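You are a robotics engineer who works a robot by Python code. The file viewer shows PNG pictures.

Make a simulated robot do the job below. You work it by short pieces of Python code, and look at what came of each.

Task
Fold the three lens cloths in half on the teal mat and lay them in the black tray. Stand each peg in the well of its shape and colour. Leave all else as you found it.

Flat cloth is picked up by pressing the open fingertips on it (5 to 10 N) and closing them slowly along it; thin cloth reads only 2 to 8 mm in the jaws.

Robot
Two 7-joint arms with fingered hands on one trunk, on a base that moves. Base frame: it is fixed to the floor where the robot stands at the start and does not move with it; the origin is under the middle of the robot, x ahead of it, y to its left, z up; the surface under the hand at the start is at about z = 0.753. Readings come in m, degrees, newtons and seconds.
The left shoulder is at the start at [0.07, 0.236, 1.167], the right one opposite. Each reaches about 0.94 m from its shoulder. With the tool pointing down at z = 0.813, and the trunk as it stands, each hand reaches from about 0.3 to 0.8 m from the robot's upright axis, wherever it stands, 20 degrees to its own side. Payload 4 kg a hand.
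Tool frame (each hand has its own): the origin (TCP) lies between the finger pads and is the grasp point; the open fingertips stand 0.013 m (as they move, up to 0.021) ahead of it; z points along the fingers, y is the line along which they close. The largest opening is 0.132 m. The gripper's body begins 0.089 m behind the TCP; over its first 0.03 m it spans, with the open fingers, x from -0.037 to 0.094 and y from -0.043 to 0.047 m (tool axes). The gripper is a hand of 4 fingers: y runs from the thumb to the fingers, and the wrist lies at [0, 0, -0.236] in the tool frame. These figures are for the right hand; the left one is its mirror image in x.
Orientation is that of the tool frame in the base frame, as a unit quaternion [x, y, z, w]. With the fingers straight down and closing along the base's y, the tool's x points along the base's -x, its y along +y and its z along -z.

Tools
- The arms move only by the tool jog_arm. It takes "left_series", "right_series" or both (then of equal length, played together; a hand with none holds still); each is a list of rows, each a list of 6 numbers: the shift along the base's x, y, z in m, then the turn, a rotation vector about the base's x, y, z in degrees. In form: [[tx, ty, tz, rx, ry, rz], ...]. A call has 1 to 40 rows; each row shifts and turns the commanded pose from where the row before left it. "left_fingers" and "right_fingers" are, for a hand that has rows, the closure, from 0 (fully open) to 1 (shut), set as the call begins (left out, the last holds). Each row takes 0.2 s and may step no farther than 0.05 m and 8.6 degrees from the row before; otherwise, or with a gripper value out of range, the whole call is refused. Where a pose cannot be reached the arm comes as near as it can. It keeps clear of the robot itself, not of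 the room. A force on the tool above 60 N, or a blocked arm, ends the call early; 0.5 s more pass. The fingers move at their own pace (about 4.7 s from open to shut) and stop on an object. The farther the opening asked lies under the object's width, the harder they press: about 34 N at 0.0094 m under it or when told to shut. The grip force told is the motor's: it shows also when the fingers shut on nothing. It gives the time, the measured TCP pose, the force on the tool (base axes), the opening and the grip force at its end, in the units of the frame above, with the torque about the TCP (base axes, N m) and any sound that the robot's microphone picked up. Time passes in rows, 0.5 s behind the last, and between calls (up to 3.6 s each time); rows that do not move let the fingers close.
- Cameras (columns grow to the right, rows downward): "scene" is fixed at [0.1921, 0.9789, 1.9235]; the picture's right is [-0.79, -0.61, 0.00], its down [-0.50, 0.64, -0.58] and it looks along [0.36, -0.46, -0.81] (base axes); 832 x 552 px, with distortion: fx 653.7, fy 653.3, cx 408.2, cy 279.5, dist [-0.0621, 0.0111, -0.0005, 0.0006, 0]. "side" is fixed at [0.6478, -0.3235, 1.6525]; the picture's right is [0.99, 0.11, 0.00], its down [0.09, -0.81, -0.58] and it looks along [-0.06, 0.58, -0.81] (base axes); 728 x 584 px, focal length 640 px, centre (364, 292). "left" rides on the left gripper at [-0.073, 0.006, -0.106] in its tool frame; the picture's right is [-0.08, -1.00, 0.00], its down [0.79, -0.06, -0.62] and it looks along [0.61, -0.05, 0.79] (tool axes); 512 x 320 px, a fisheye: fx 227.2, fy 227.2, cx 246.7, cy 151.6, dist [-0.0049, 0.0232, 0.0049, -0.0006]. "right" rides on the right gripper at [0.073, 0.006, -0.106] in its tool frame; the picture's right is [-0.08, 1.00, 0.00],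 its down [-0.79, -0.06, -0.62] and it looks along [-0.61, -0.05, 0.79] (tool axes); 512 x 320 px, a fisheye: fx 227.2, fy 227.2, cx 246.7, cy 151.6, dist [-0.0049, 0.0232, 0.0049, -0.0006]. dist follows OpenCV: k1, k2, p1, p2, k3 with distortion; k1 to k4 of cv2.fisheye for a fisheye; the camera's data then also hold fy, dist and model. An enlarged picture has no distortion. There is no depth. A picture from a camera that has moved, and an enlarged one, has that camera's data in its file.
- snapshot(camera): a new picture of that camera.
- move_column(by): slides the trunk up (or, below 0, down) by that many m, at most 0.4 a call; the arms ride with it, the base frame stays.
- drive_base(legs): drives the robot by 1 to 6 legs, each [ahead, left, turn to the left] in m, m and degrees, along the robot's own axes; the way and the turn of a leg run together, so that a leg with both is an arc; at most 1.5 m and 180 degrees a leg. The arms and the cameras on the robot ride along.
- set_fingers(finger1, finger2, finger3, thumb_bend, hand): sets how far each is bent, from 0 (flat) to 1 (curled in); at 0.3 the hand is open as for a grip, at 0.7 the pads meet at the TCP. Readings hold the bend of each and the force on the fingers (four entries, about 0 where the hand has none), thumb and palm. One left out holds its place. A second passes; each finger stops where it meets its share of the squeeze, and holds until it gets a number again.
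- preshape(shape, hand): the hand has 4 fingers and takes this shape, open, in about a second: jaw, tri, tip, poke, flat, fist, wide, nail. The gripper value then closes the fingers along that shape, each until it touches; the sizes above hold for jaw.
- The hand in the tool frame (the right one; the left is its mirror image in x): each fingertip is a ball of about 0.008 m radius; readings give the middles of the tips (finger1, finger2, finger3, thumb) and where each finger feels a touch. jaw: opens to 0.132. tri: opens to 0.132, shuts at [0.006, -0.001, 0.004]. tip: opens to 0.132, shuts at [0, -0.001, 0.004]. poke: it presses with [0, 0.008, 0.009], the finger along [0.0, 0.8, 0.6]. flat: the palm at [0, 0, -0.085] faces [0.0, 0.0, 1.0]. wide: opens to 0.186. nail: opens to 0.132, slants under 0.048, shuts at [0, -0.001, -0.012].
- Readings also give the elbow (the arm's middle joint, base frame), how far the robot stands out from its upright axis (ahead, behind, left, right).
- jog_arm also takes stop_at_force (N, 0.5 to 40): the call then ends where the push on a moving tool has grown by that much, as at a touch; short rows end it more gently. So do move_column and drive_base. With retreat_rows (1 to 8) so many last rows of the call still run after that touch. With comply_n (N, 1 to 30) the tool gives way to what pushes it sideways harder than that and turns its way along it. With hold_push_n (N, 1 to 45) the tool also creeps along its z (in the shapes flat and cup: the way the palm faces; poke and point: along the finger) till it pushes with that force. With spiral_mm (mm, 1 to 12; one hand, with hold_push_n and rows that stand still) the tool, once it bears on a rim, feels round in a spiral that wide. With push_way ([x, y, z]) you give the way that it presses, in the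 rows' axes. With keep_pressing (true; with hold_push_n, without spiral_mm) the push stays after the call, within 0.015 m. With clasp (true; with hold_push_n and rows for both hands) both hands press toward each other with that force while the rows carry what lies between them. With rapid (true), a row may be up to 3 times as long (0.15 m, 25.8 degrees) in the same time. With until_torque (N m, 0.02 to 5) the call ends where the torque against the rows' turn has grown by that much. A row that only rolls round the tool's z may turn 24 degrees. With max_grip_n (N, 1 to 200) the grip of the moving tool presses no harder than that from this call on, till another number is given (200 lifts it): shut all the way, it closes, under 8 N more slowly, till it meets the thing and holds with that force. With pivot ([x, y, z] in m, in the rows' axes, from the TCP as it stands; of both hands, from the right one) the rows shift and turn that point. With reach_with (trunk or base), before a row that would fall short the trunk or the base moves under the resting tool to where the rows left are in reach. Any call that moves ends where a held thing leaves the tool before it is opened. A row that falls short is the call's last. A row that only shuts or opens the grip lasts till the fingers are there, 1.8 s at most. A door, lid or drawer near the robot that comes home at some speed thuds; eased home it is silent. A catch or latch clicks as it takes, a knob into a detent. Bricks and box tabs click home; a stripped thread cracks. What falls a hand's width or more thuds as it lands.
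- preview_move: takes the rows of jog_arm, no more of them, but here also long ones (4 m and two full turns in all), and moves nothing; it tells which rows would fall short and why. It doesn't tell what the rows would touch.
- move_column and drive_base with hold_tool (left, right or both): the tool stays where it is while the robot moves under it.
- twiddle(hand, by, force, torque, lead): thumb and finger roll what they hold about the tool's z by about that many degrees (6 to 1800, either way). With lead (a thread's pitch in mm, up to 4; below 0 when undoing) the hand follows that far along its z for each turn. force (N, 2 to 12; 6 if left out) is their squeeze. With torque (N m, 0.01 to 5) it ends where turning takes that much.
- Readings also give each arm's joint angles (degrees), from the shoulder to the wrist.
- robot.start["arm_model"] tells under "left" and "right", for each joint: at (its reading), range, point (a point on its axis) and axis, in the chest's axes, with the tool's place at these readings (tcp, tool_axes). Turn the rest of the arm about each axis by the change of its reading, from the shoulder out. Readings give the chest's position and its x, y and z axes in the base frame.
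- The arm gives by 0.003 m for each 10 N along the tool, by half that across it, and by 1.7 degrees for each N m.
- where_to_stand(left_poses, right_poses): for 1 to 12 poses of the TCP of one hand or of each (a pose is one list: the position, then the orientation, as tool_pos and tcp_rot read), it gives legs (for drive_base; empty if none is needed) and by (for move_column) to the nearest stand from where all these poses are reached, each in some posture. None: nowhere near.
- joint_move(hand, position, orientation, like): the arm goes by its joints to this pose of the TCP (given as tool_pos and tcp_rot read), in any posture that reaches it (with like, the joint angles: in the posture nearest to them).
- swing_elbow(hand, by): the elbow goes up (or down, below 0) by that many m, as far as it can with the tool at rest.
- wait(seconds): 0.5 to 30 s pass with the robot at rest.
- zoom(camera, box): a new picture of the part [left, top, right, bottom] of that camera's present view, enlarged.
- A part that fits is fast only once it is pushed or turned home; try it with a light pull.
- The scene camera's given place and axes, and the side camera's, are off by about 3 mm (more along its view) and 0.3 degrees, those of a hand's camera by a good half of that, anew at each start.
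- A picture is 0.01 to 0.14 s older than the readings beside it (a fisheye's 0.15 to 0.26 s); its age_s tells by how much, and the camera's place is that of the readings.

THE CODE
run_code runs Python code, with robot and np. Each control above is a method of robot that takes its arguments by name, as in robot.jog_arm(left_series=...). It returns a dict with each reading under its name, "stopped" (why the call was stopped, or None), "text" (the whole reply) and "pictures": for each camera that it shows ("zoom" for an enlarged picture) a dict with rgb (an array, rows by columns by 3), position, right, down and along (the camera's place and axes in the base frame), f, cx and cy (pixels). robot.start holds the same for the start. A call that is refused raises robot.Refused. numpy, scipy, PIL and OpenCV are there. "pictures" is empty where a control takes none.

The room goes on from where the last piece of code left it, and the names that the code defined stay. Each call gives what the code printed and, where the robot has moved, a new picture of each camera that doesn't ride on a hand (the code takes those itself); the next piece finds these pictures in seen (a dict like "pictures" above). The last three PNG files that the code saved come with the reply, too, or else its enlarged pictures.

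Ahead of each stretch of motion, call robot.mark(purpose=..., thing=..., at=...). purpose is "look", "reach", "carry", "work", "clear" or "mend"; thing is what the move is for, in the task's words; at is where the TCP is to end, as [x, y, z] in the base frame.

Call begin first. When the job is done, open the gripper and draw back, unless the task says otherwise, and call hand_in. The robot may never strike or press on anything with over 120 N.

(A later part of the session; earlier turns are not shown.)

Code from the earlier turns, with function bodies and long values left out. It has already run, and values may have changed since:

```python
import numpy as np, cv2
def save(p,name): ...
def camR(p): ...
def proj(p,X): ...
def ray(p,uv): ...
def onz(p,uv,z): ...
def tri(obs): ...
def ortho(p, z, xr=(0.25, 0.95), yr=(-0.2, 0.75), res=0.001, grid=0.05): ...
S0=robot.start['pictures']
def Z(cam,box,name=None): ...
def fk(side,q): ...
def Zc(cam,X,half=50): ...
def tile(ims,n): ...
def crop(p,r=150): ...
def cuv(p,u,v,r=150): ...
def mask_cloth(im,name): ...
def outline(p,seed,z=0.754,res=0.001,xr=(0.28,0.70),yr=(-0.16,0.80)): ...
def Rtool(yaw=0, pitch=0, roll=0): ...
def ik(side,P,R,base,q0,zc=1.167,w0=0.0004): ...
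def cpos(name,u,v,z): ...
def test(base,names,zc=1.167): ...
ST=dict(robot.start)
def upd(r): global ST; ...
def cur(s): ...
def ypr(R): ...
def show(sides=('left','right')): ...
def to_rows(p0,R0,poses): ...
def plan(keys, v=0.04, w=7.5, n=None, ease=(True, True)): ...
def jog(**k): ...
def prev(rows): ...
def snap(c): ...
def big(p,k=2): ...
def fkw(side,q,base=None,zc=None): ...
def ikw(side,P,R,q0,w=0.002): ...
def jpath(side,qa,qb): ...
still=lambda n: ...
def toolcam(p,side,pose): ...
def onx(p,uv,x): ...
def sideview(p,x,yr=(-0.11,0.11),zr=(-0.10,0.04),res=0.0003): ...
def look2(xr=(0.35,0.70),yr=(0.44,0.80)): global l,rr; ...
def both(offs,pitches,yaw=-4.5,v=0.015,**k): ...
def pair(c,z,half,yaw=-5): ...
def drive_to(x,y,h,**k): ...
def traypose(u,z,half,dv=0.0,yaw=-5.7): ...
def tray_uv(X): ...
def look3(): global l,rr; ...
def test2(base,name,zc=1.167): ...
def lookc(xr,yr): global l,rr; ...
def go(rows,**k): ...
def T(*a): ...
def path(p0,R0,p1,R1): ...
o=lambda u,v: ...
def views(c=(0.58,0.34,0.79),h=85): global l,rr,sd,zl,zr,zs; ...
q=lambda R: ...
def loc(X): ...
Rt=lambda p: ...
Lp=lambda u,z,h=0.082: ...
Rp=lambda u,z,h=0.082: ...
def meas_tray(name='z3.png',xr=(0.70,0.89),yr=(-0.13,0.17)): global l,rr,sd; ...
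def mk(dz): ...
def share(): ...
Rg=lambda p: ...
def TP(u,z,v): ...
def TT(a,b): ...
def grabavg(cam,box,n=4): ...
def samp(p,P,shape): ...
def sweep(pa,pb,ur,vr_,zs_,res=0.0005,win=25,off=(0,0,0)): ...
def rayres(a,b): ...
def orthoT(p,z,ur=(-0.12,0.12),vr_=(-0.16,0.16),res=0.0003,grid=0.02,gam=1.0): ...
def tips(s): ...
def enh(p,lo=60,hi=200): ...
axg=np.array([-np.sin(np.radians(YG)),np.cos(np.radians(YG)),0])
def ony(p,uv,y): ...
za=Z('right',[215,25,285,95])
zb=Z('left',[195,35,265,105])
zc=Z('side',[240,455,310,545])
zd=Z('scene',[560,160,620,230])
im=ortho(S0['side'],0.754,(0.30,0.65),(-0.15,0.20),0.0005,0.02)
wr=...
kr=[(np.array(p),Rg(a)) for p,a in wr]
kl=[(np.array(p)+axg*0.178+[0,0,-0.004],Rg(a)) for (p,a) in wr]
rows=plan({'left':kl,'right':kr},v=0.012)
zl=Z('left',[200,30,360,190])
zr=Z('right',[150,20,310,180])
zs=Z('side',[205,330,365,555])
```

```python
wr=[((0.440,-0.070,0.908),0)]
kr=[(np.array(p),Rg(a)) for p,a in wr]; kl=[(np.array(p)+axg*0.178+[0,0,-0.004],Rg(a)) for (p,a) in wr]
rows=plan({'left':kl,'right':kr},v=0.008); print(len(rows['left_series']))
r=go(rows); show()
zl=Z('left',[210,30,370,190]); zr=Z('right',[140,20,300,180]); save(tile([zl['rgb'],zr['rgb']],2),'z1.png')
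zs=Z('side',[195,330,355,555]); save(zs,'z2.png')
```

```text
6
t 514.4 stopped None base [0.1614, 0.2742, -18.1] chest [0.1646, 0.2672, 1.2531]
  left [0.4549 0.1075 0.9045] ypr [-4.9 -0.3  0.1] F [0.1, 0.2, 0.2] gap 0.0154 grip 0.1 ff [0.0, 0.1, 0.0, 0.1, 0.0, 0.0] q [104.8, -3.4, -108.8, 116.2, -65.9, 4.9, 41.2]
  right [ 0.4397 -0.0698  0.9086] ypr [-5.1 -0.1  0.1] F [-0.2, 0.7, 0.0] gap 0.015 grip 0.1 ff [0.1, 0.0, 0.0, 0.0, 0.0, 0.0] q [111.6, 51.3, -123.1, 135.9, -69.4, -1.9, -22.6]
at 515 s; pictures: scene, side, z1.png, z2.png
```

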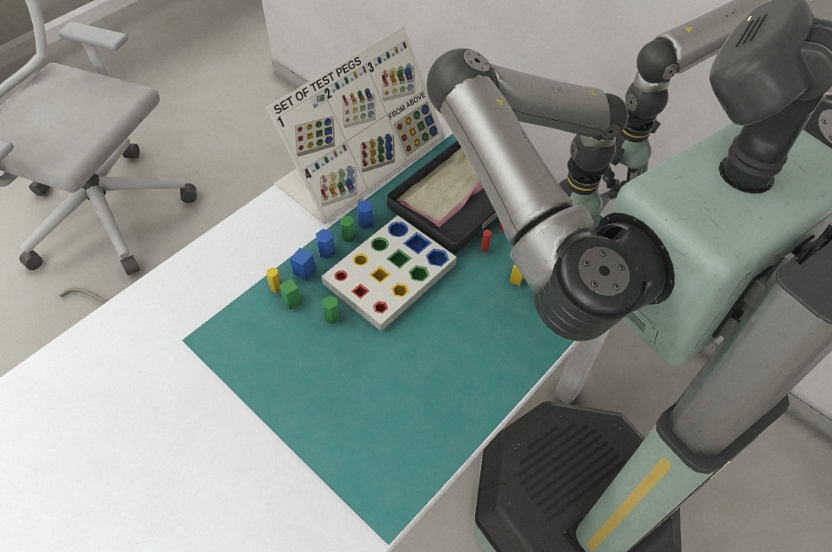

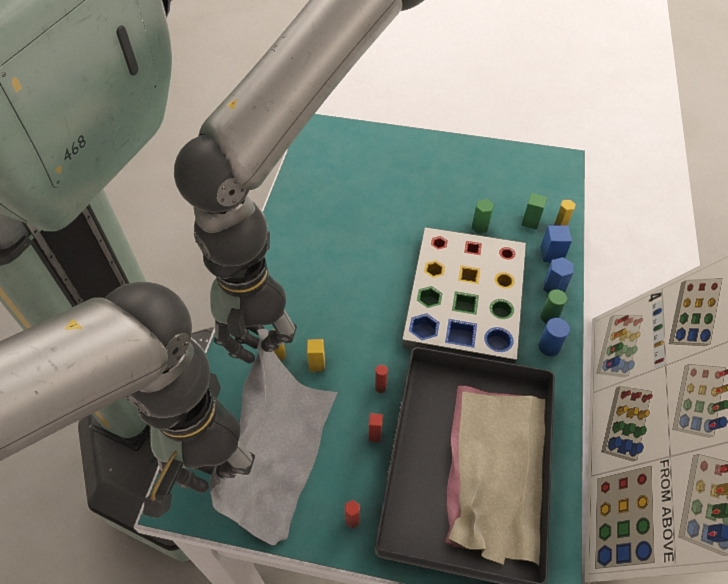

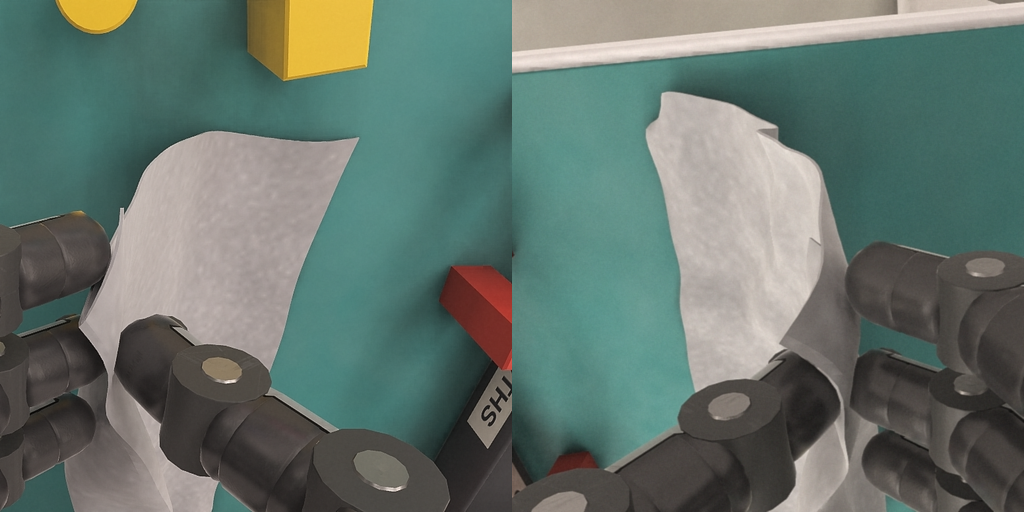

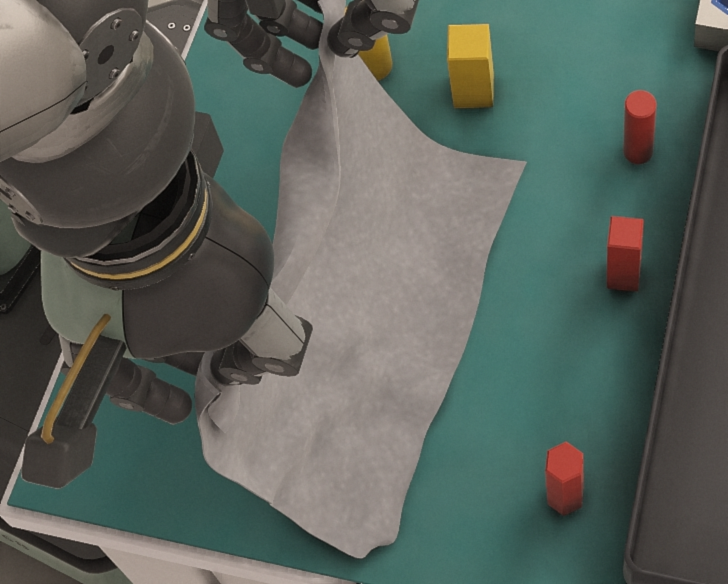

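```python
T((zr,(151,93)),(zs,(362,558))); T((zr,(134,133)),(zs,(398,540)))
print('left corner',np.round(onz(zs,(526,162),0.754)[0],4),np.round(onz(zl,(359,137),0.757)[0],4))
za=Z('right',[165,30,245,110]); zc=Z('side',[240,490,310,550]); save(enh(za,40,240),'z1.png'); save(enh(zc,30,200),'z2.png')
zd=Z('left',[235,170,325,260]); save(enh(zd,30,220),'z3.png')
```

```text
[ 0.5053 -0.1167  0.7636] [0.0021 0.0021]
[ 0.5204 -0.1033  0.7532] [0.0021 0.0021]
left corner [0.5573 0.1174 0.754 ] [0.5543 0.1152 0.757 ]
at 519 s; pictures: z1.png, z2.png, z3.png
```

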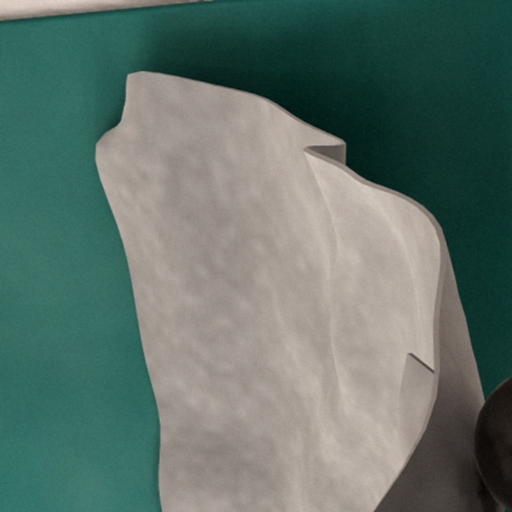

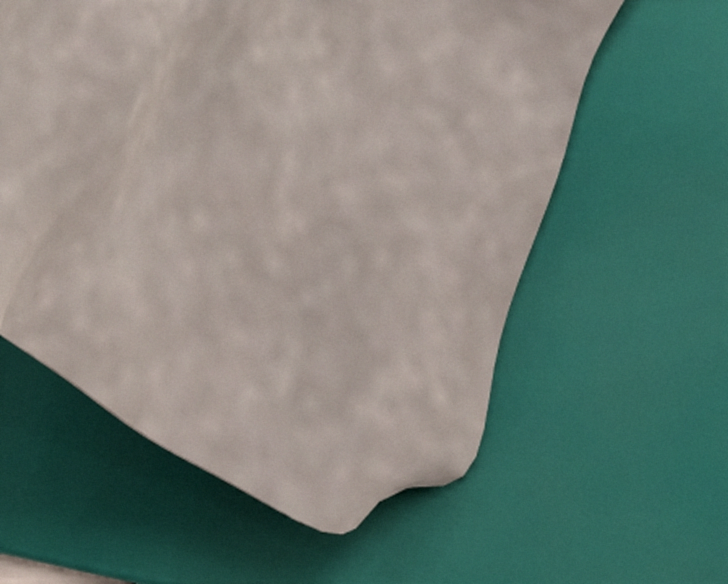

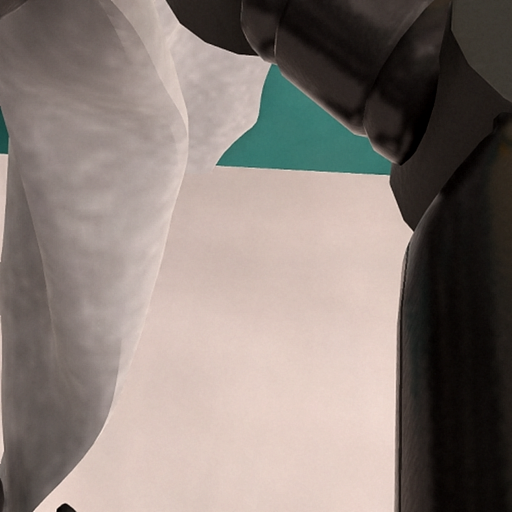

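```python
YG=-8.0; axg=np.array([-np.sin(np.radians(YG)),np.cos(np.radians(YG)),0]); dg=np.array([np.cos(np.radians(YG)),np.sin(np.radians(YG)),0])
robot.mark(purpose='work',thing='grey lens cloth',at=[0.467,0.01,0.774])
kl=[((0.447,0.108,0.872),Rtool(-6,-1,0)),((0.434,0.109,0.832),Rg(-3)),((0.432,0.109,0.815),Rg(-3)),((0.462,0.105,0.806),Rg(-2)),((0.486,0.102,0.790),Rg(0)),((0.478,0.103,0.780),Rg(0)),((0.468,0.104,0.7755),Rg(0))]
kr=[((0.424,-0.074,0.878),Rtool(-6,-1,0)),((0.406,-0.077,0.841),Rg(-3)),((0.403,-0.077,0.825),Rg(-3)),((0.438,-0.081,0.812),Rg(-2)),((0.468,-0.085,0.789),Rg(0)),((0.461,-0.084,0.778),Rg(0)),((0.452,-0.083,0.773),Rg(0))]
print([round(np.linalg.norm(np.array(a[0])-b[0]),4) for a,b in zip(kl,kr)])
rows=plan({'left':kl,'right':kr},v=0.010); print(len(rows['left_series']))
r=go(rows); show()
zl=Z('left',[170,40,370,240]); zr=Z('right',[130,30,330,230]); save(tile([zl['rgb'],zr['rgb']],2),'z1.png')
zs=Z('side',[195,350,355,555]); save(zs,'z2.png')
```

```text
[np.float64(0.1835), np.float64(0.1883), np.float64(0.1885), np.float64(0.1876), np.float64(0.1879), np.float64(0.1878), np.float64(0.1877)]
22
t 524.5 stopped None base [0.1614, 0.2742, -18.1] chest [0.1649, 0.2674, 1.2521]
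  left [0.4682 0.1043 0.7747] ypr [-8.   0.1 -0.1] F [0.2, 0.1, 0.5] gap 0.0154 grip 0.0 ff [0.0, 0.0, 0.1, 0.1, 0.0, 0.1] q [91.2, -7.4, -122.6, 103.9, -57.8, -6.7, 29.2]
  right [ 0.4522 -0.0824  0.7734] ypr [-8.   0.2  0. ] F [-0.2, 0.3, 0.1] gap 0.015 grip 0.0 ff [0.1, 0.0, 0.1, 0.1, 0.1, 0.0] q [89.8, 48.5, -124.7, 120.1, -59.0, -17.0, -33.0]
at 525 s; pictures: scene, side, z1.png, z2.png
```

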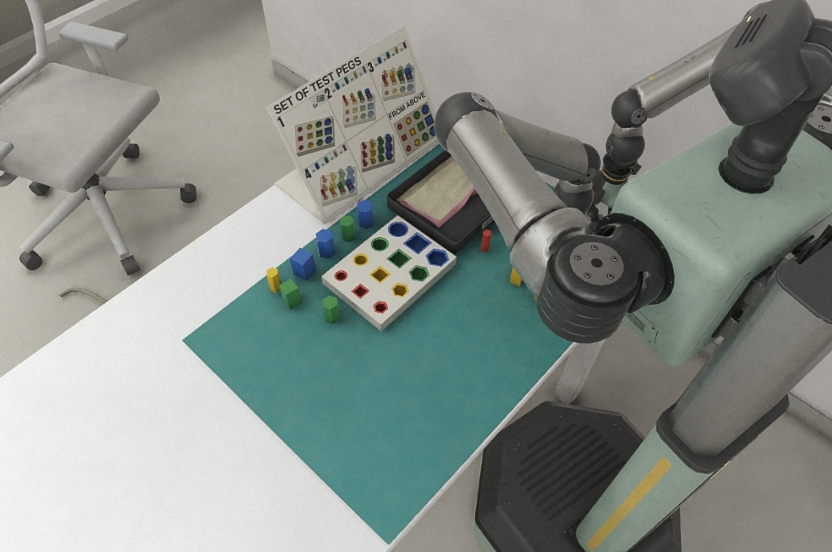

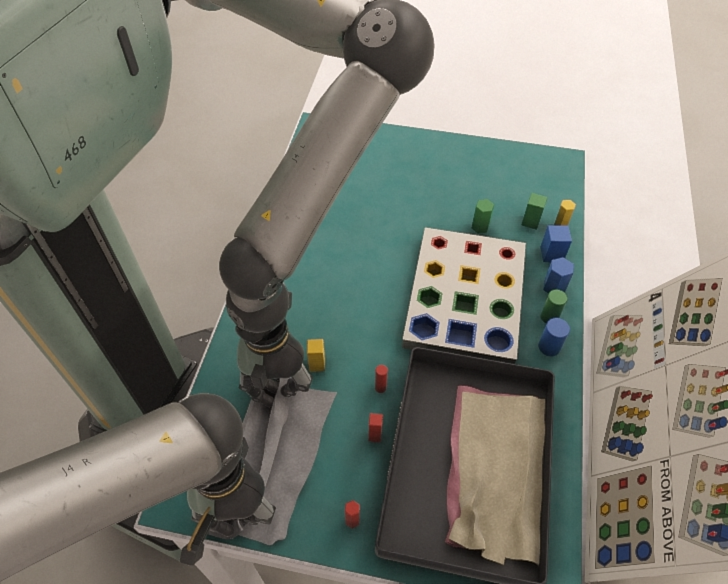

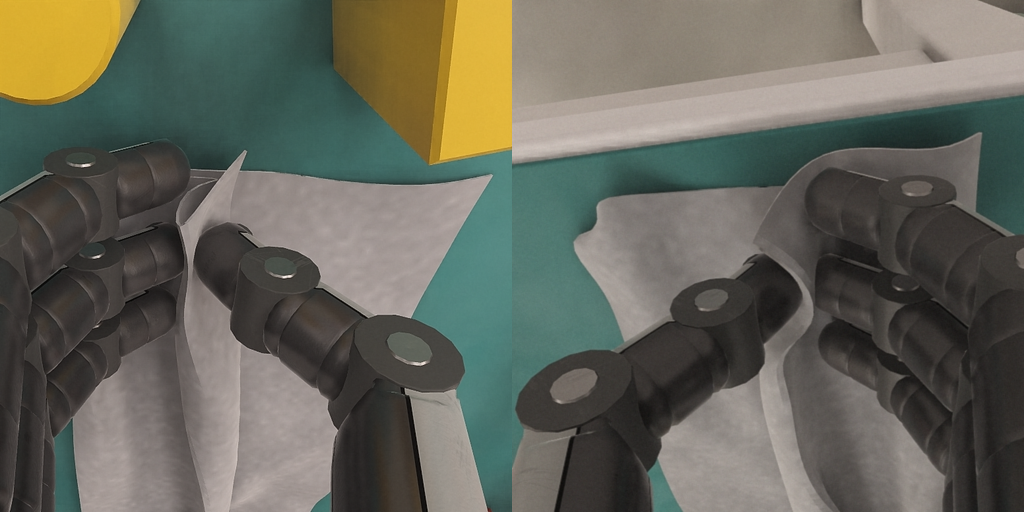

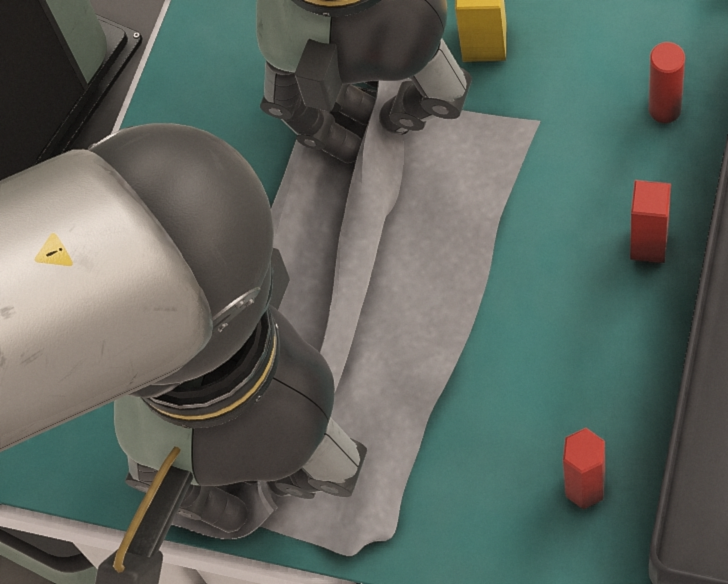

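```python
za=Z('right',[195,75,275,155]); zb=Z('left',[215,190,295,270]); save(tile([enh(za,40,240),enh(zb,40,230)],2),'z1.png')
zc=Z('side',[215,495,295,555]); save(enh(zc,30,200),'z2.png')
l=snap('left'); rr=snap('right')
save(tile([ortho(p,z,(0.36,0.60),(-0.15,0.18),0.0006,0.02) for p,z in ((l,0.758),(rr,0.7555),(zs,0.755))],2),'z3.png')
```

```text
at 530 s; pictures: z1.png, z2.png, z3.png
```

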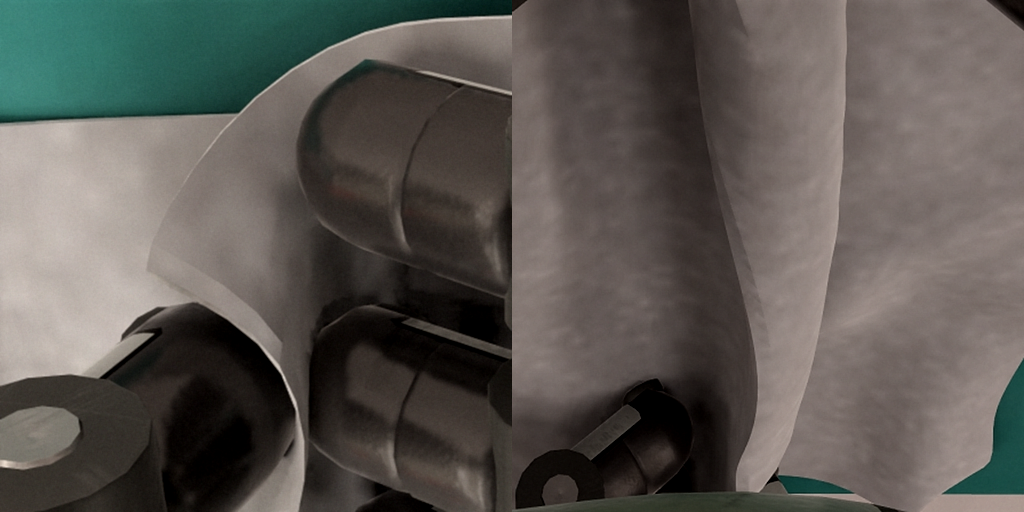

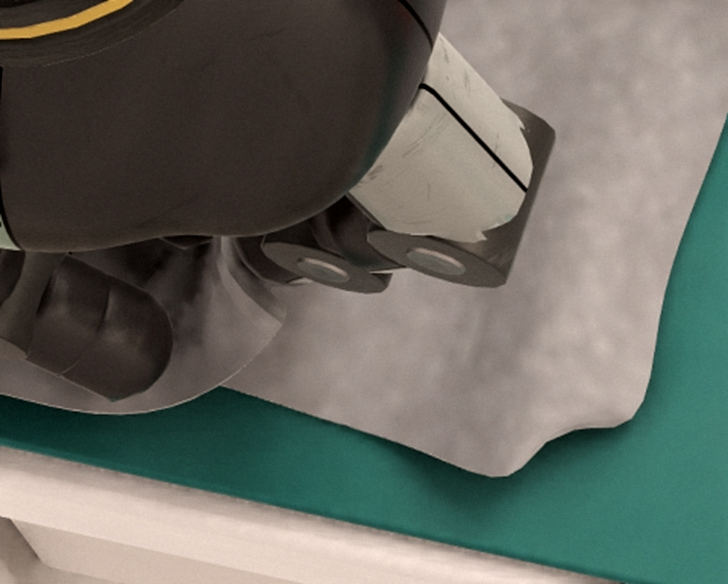

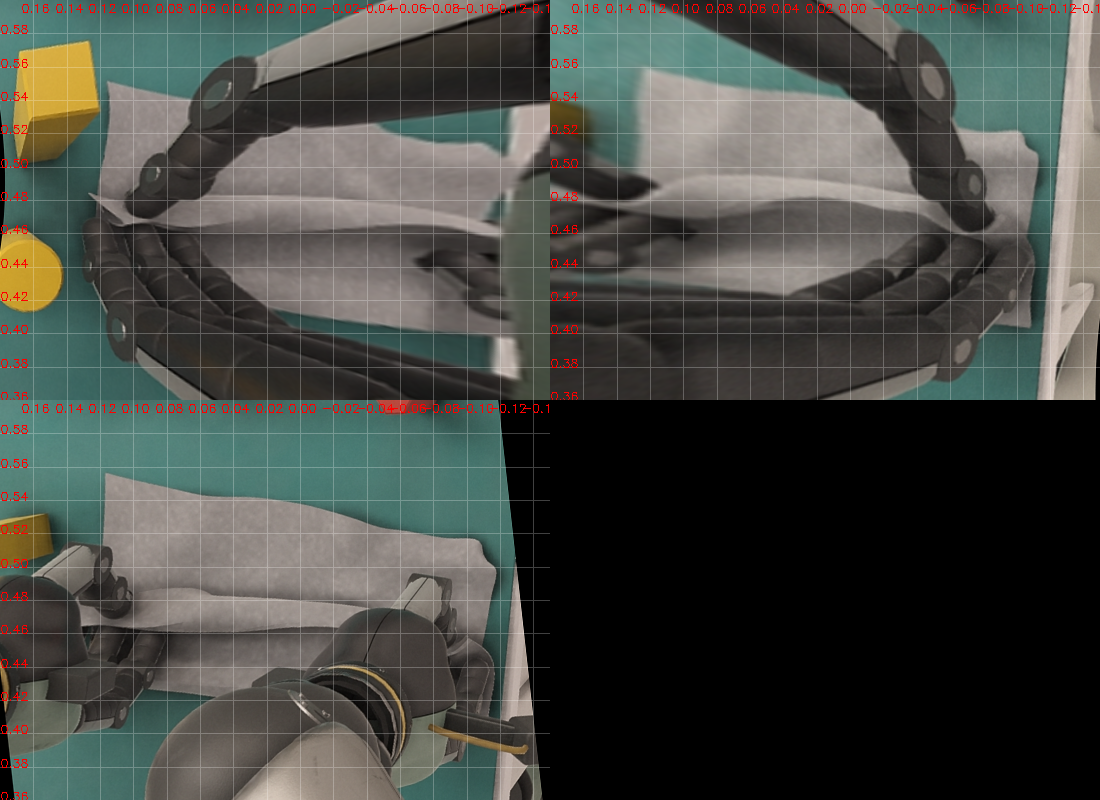

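```python
robot.mark(purpose='work',thing='grey lens cloth',at=[0.49,0.007,0.771])
M0={s:np.array(ST[s+'_moment']) for s in ('left','right')}; F0={s:np.array(ST[s+'_force']) for s in ('left','right')}
r=jog(left_series=[[0,0,-0.001,*(axg*1.5)]]+still(3),right_series=[[0,0,-0.002,*(axg*1.5)]]+still(3),hold_push_n=3); show()
Ls=[[*(dg*0.0027),0,0,0]]*11+still(1)
r=jog(left_series=Ls,right_series=[[*(dg*0.002),0,0,0]]*11+still(1),left_fingers=0.55,right_fingers=0.6,hold_push_n=3); show()
zl=Z('left',[150,40,370,260]); zr=Z('right',[120,30,340,250]); save(tile([zl['rgb'],zr['rgb']],2),'z1.png')
zs=Z('side',[195,350,355,555]); save(zs,'z2.png')
```

```text
t 530.8 stopped None base [0.1614, 0.2742, -18.1] chest [0.1648, 0.2675, 1.2522]
  left [0.4682 0.1043 0.7726] ypr [-8.  -1.3 -0.1] F [0.2, -0.3, 1.6] gap 0.0154 grip 0.1 ff [0.0, 0.1, 0.0, 0.0, 0.0, 0.0] q [90.7, -6.8, -122.6, 103.0, -57.2, -5.4, 27.8]
  right [ 0.4521 -0.0825  0.7694] ypr [-8.  -1.4  0.1] F [-0.7, 0.4, 2.7] gap 0.015 grip 0.0 ff [0.0, 0.0, 0.0, 0.0, 0.1, 0.0] q [89.4, 47.7, -124.6, 118.6, -59.3, -15.3, -33.4]
t 533.8 stopped None base [0.1614, 0.2742, -18.1] chest [0.1637, 0.268, 1.2522]
  left [0.4968 0.1    0.7717] ypr [-8.  -1.5 -0. ] F [-1.7, 0.5, 2.1] gap 0.0574 grip 0.0 ff [0.0, 0.0, 0.0, 0.0, 0.1, 0.1] q [91.1, -5.3, -123.1, 99.3, -56.3, -2.8, 23.0]
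  right [ 0.4728 -0.0853  0.7682] ypr [-7.9 -1.4 -0. ] F [-3.8, 1.0, 4.9] gap 0.0528 grip 0.1 ff [0.1, 0.0, 0.0, 0.0, 0.0, 0.0] q [89.2, 45.7, -123.5, 114.6, -59.4, -13.0, -34.8]
at 534 s; pictures: scene, side, z1.png, z2.png
```

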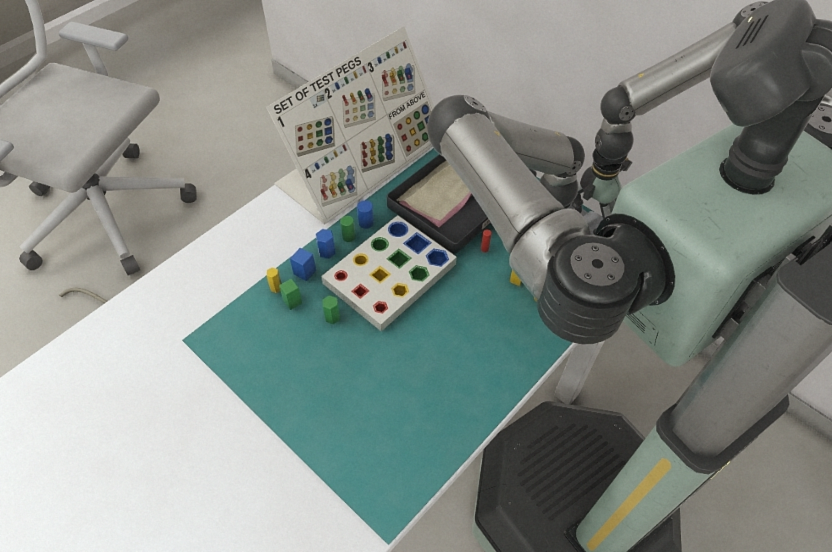

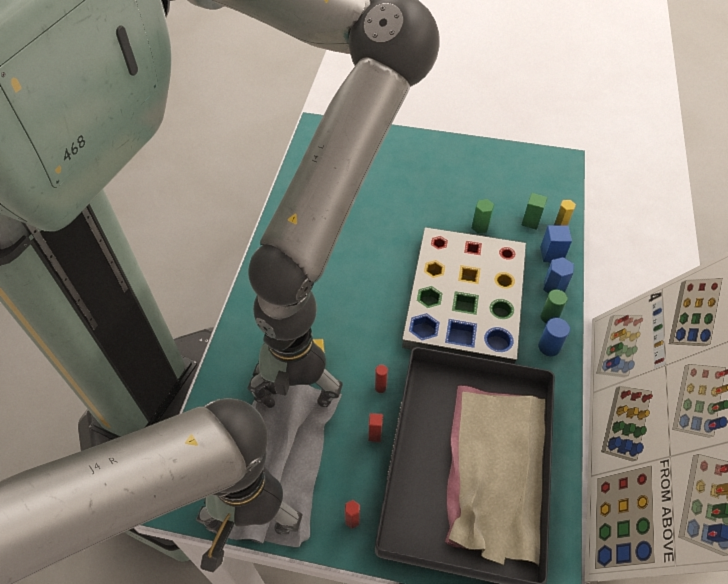

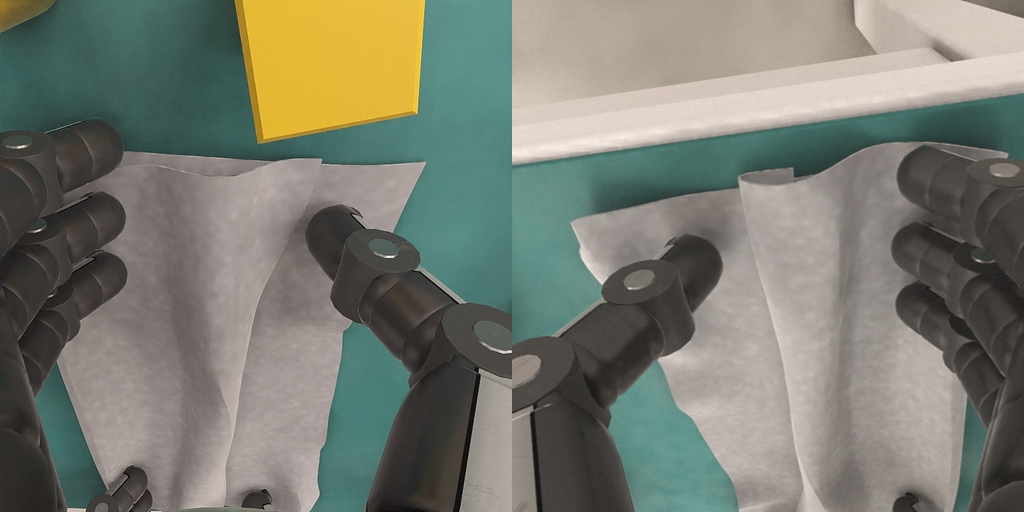

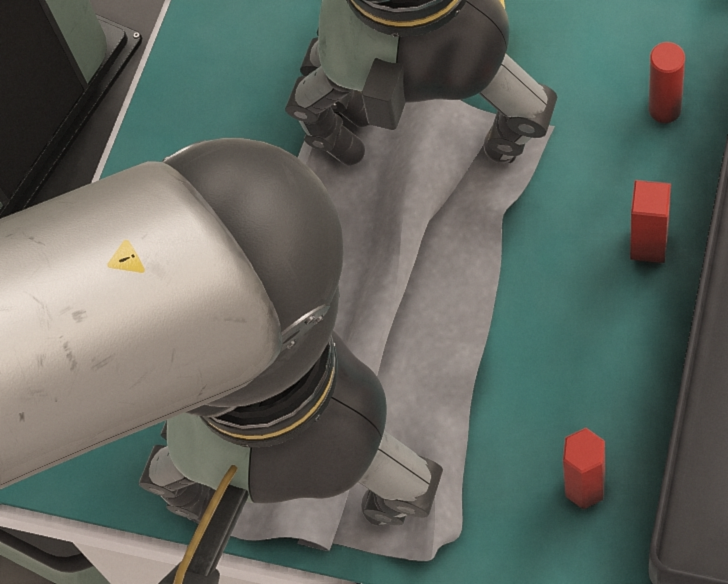

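```python
l=Z('left',[110,20,400,300]); rr=Z('right',[90,20,380,300])
def orth2(p,z,xr=(0.38,0.60),yr=(-0.14,0.16),res=0.0005):
    im=ortho(p,z,xr,yr,res,0); ov=im.copy()
    for x in np.arange(np.ceil(xr[0]/0.02)*0.02,xr[1],0.02):
        r_=int(round((xr[1]-x)/res)); cv2.line(ov,(0,r_),(im.shape[1],r_),(255,255,255),1)
    for y in np.arange(np.ceil(yr[0]/0.02)*0.02,yr[1],0.02):
        c=int(round((yr[1]-y)/res)); cv2.line(ov,(c,0),(c,im.shape[0]),(255,255,255),1)
    im=cv2.addWeighted(im,0.82,ov,0.18,0)
    for x in np.arange(np.ceil(xr[0]/0.02)*0.02,xr[1],0.02): cv2.putText(im,'%d'%round(x*100),(0,int(round((xr[1]-x)/res))),0,0.45,(255,0,0),1)
    for y in np.arange(np.ceil(yr[0]/0.02)*0.02,yr[1],0.02): cv2.putText(im,'%d'%round(y*100),(int(round((yr[1]-y)/res))-8,13),0,0.45,(255,0,0),1)
    return im
save(tile([orth2(l,0.759),orth2(rr,0.7565),orth2(zs,0.756)],2),'z1.png')
za=Z('right',[150,60,260,170]); save(enh(za,40,240),'z2.png')
```

```text
at 535 s; pictures: z1.png, z2.png
```

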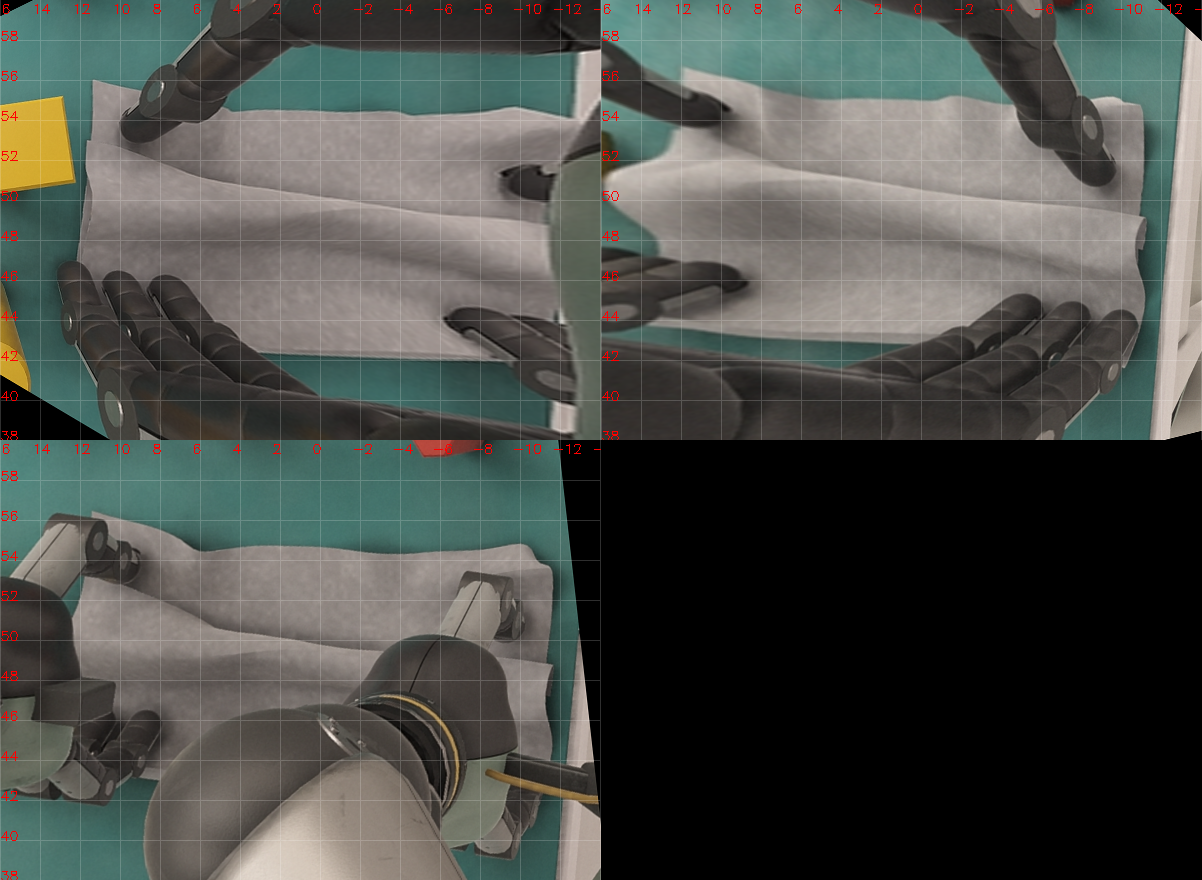

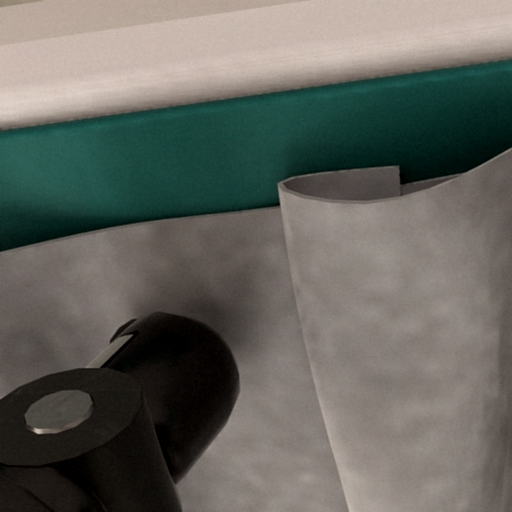

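```python
YG=-4.0; axg=np.array([-np.sin(np.radians(YG)),np.cos(np.radians(YG)),0]); dg=np.array([np.cos(np.radians(YG)),np.sin(np.radians(YG)),0])
robot.mark(purpose='work',thing='grey lens cloth',at=[0.538,0.01,0.771])
pl,Rl=cur('left'); pr,Rr=cur('right')
rows=plan({'left':[(pl+[0,0,0.012],Rl),([0.503,0.093,0.80],Rg(4)),([0.511,0.085,0.797],Rg(11)),([0.511,0.085,0.778],Rg(12))],
           'right':[(pr+[0,0,0.012],Rr),([0.482,-0.074,0.803],Rg(6)),([0.493,-0.061,0.799],Rg(15)),([0.494,-0.060,0.776],Rg(17))]},n=14)
r=go(rows,left_fingers=0.95,right_fingers=0.95); show()
zl=Z('left',[150,40,370,260]); zr=Z('right',[120,30,340,250]); save(tile([zl['rgb'],zr['rgb']],2),'z1.png')
for s in ('left','right'): print(np.round(tips(s),4))
```

```text
t 537.8 stopped None base [0.1614, 0.2742, -18.1] chest [0.1648, 0.2674, 1.2522]
  left [0.5117 0.0851 0.7763] ypr [-3.9 12.2  0.1] F [-0.1, 0.2, 0.2] gap 0.0066 grip 0.0 ff [0.0, 0.0, 0.0, 0.0, 0.0, 0.0] q [89.9, -11.4, -121.9, 99.7, -65.5, -15.4, 35.0]
  right [ 0.4954 -0.061   0.7744] ypr [-4.5 16.9  0. ] F [-0.2, 0.5, 0.4] gap 0.0059 grip 0.0 ff [0.0, 0.1, 0.1, 0.1, 0.1, 0.0] q [85.9, 50.3, -124.1, 124.8, -47.6, -36.2, -40.2]
[[0.5036 0.1087 0.7691]
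 [0.5023 0.086  0.7693]
 [0.5002 0.0628 0.7694]
 [0.5249 0.0839 0.7762]]
[[ 0.4848 -0.0836  0.7665]
 [ 0.4871 -0.0603  0.7662]
 [ 0.4887 -0.0374  0.7661]
 [ 0.5088 -0.0624  0.7749]]
at 538 s; pictures: scene, side, z1.png
```

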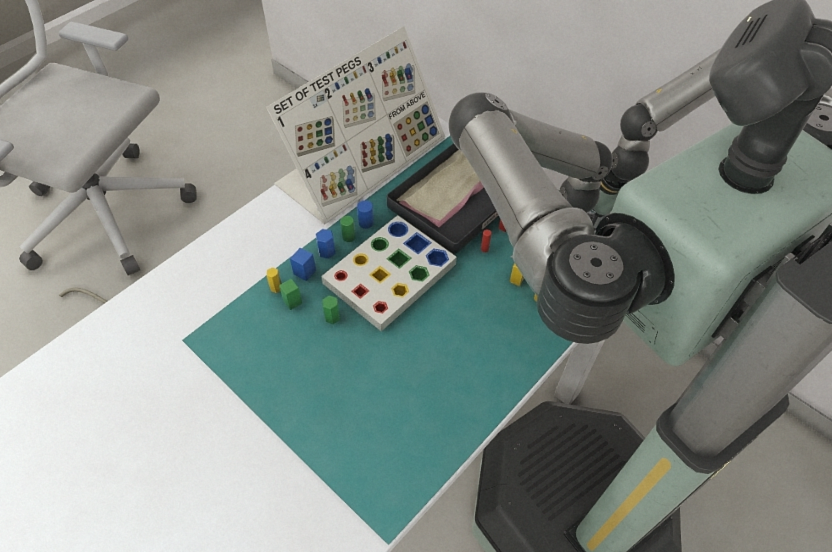

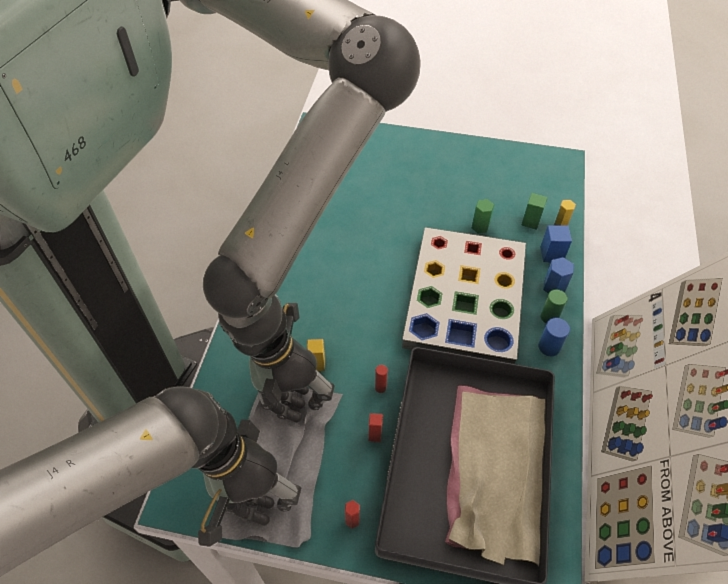

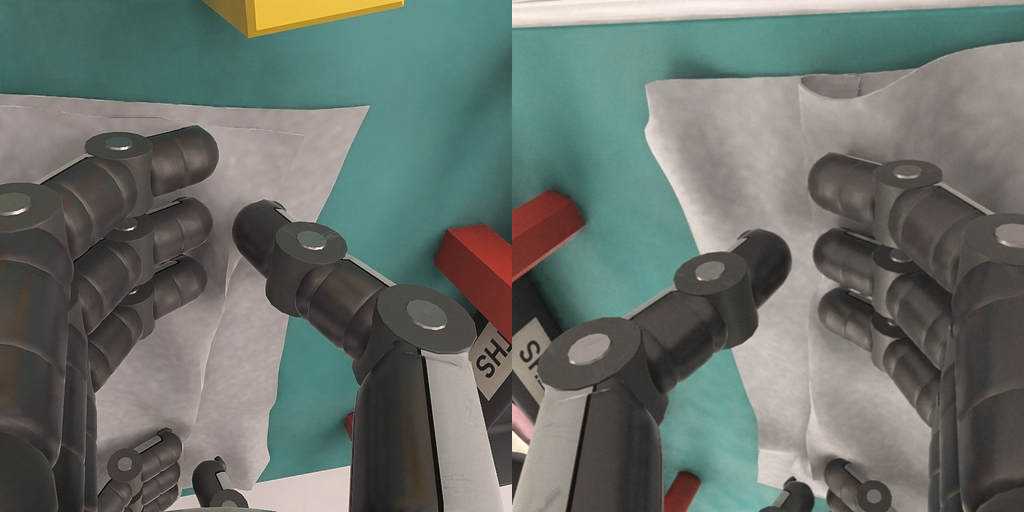

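```python
w=np.array([1,2,3,3,3,3,3,3,2,1],float); w/=w.sum()
r=jog(left_series=still(4)+[[*(dg*0.023*k),0,0,0] for k in w],right_series=still(4)+[[*(dg*0.043*k),0,0,0] for k in w],hold_push_n=4); show()
l=Z('left',[110,20,400,300]); rr=Z('right',[90,20,380,300]); zs=Z('side',[195,350,355,555])
save(tile([orth2(l,0.759),orth2(rr,0.7565),orth2(zs,0.756)],2),'z1.png'); save(zs,'z2.png')
```

```text
t 541.1 stopped None base [0.1614, 0.2742, -18.1] chest [0.1641, 0.2677, 1.252]
  left [0.5356 0.0833 0.7734] ypr [-3.9 12.1  0. ] F [-0.6, 0.2, 1.8] gap 0.007 grip 0.0 ff [0.0, 0.0, 0.1, 0.1, 0.1, 0.1] q [90.0, -9.7, -122.6, 97.0, -63.8, -14.4, 30.6]
  right [ 0.5385 -0.064   0.7709] ypr [-4.4 16.7 -0.1] F [-2.4, 0.9, 2.8] gap 0.0059 grip 0.1 ff [0.0, 0.0, 0.1, 0.0, 0.1, 0.0] q [85.6, 46.2, -121.5, 117.5, -48.3, -31.3, -41.0]
at 541 s; pictures: scene, side, z1.png, z2.png
```

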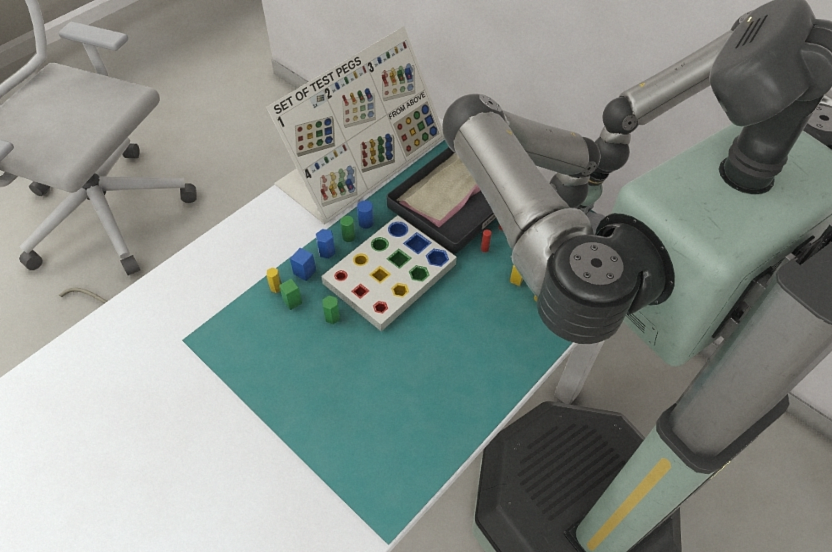

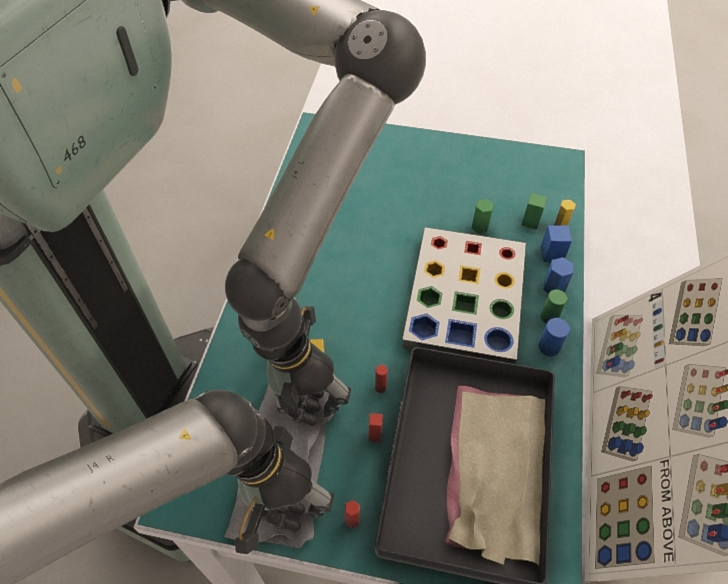

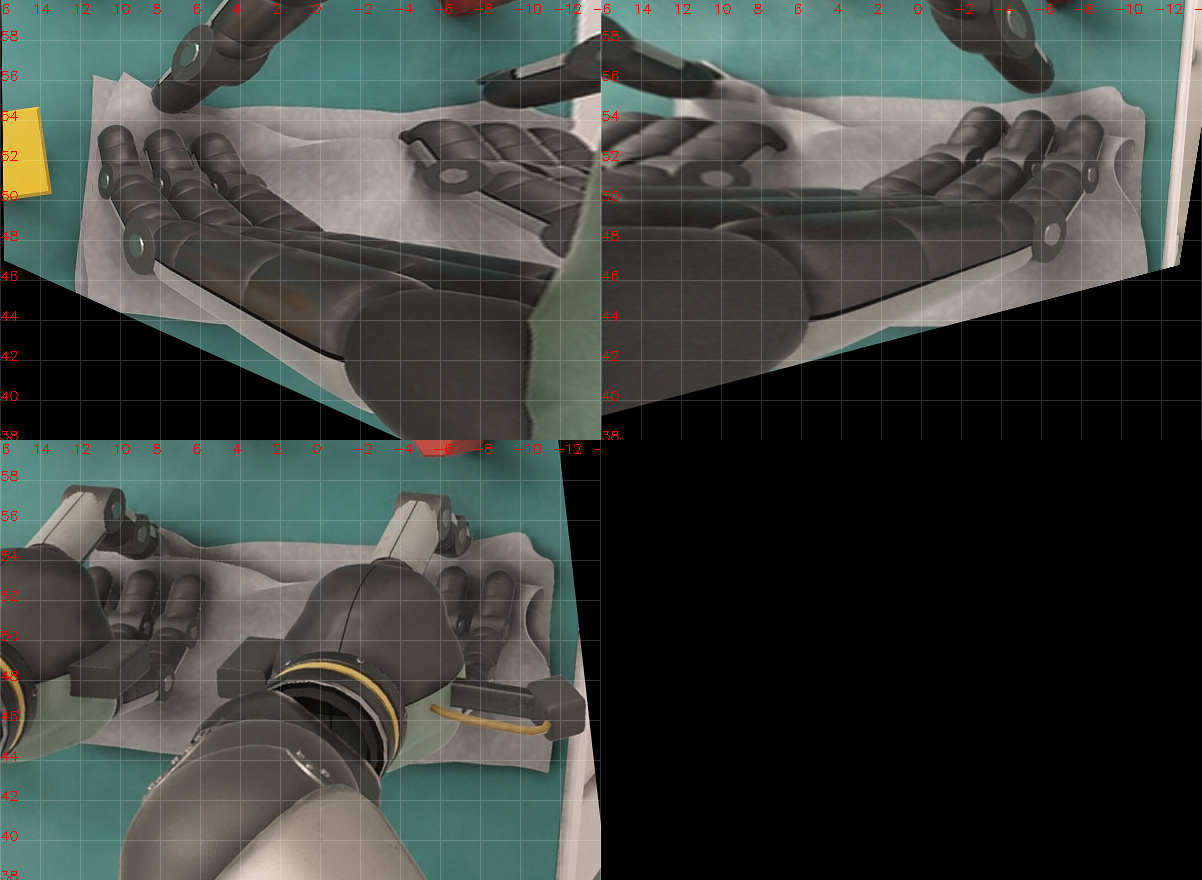

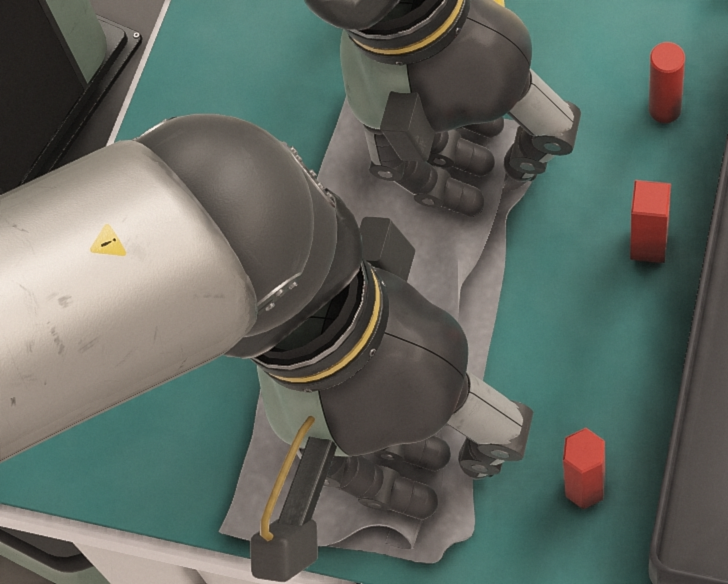

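```python
zt=Z('side',[425,365,565,584]); save(orthoT(zt,0.763,(-0.06,0.12),(-0.16,0.16),0.0003),'z1.png')
zc=Z('side',[440,490,555,575]); save(enh(zc,20,220),'z2.png')
zd=Zc('scene',[0.80,0.05,0.77],52); save(enh(zd,10,210),'z3.png')
```

```text
at 541 s; pictures: z1.png, z2.png, z3.png
```

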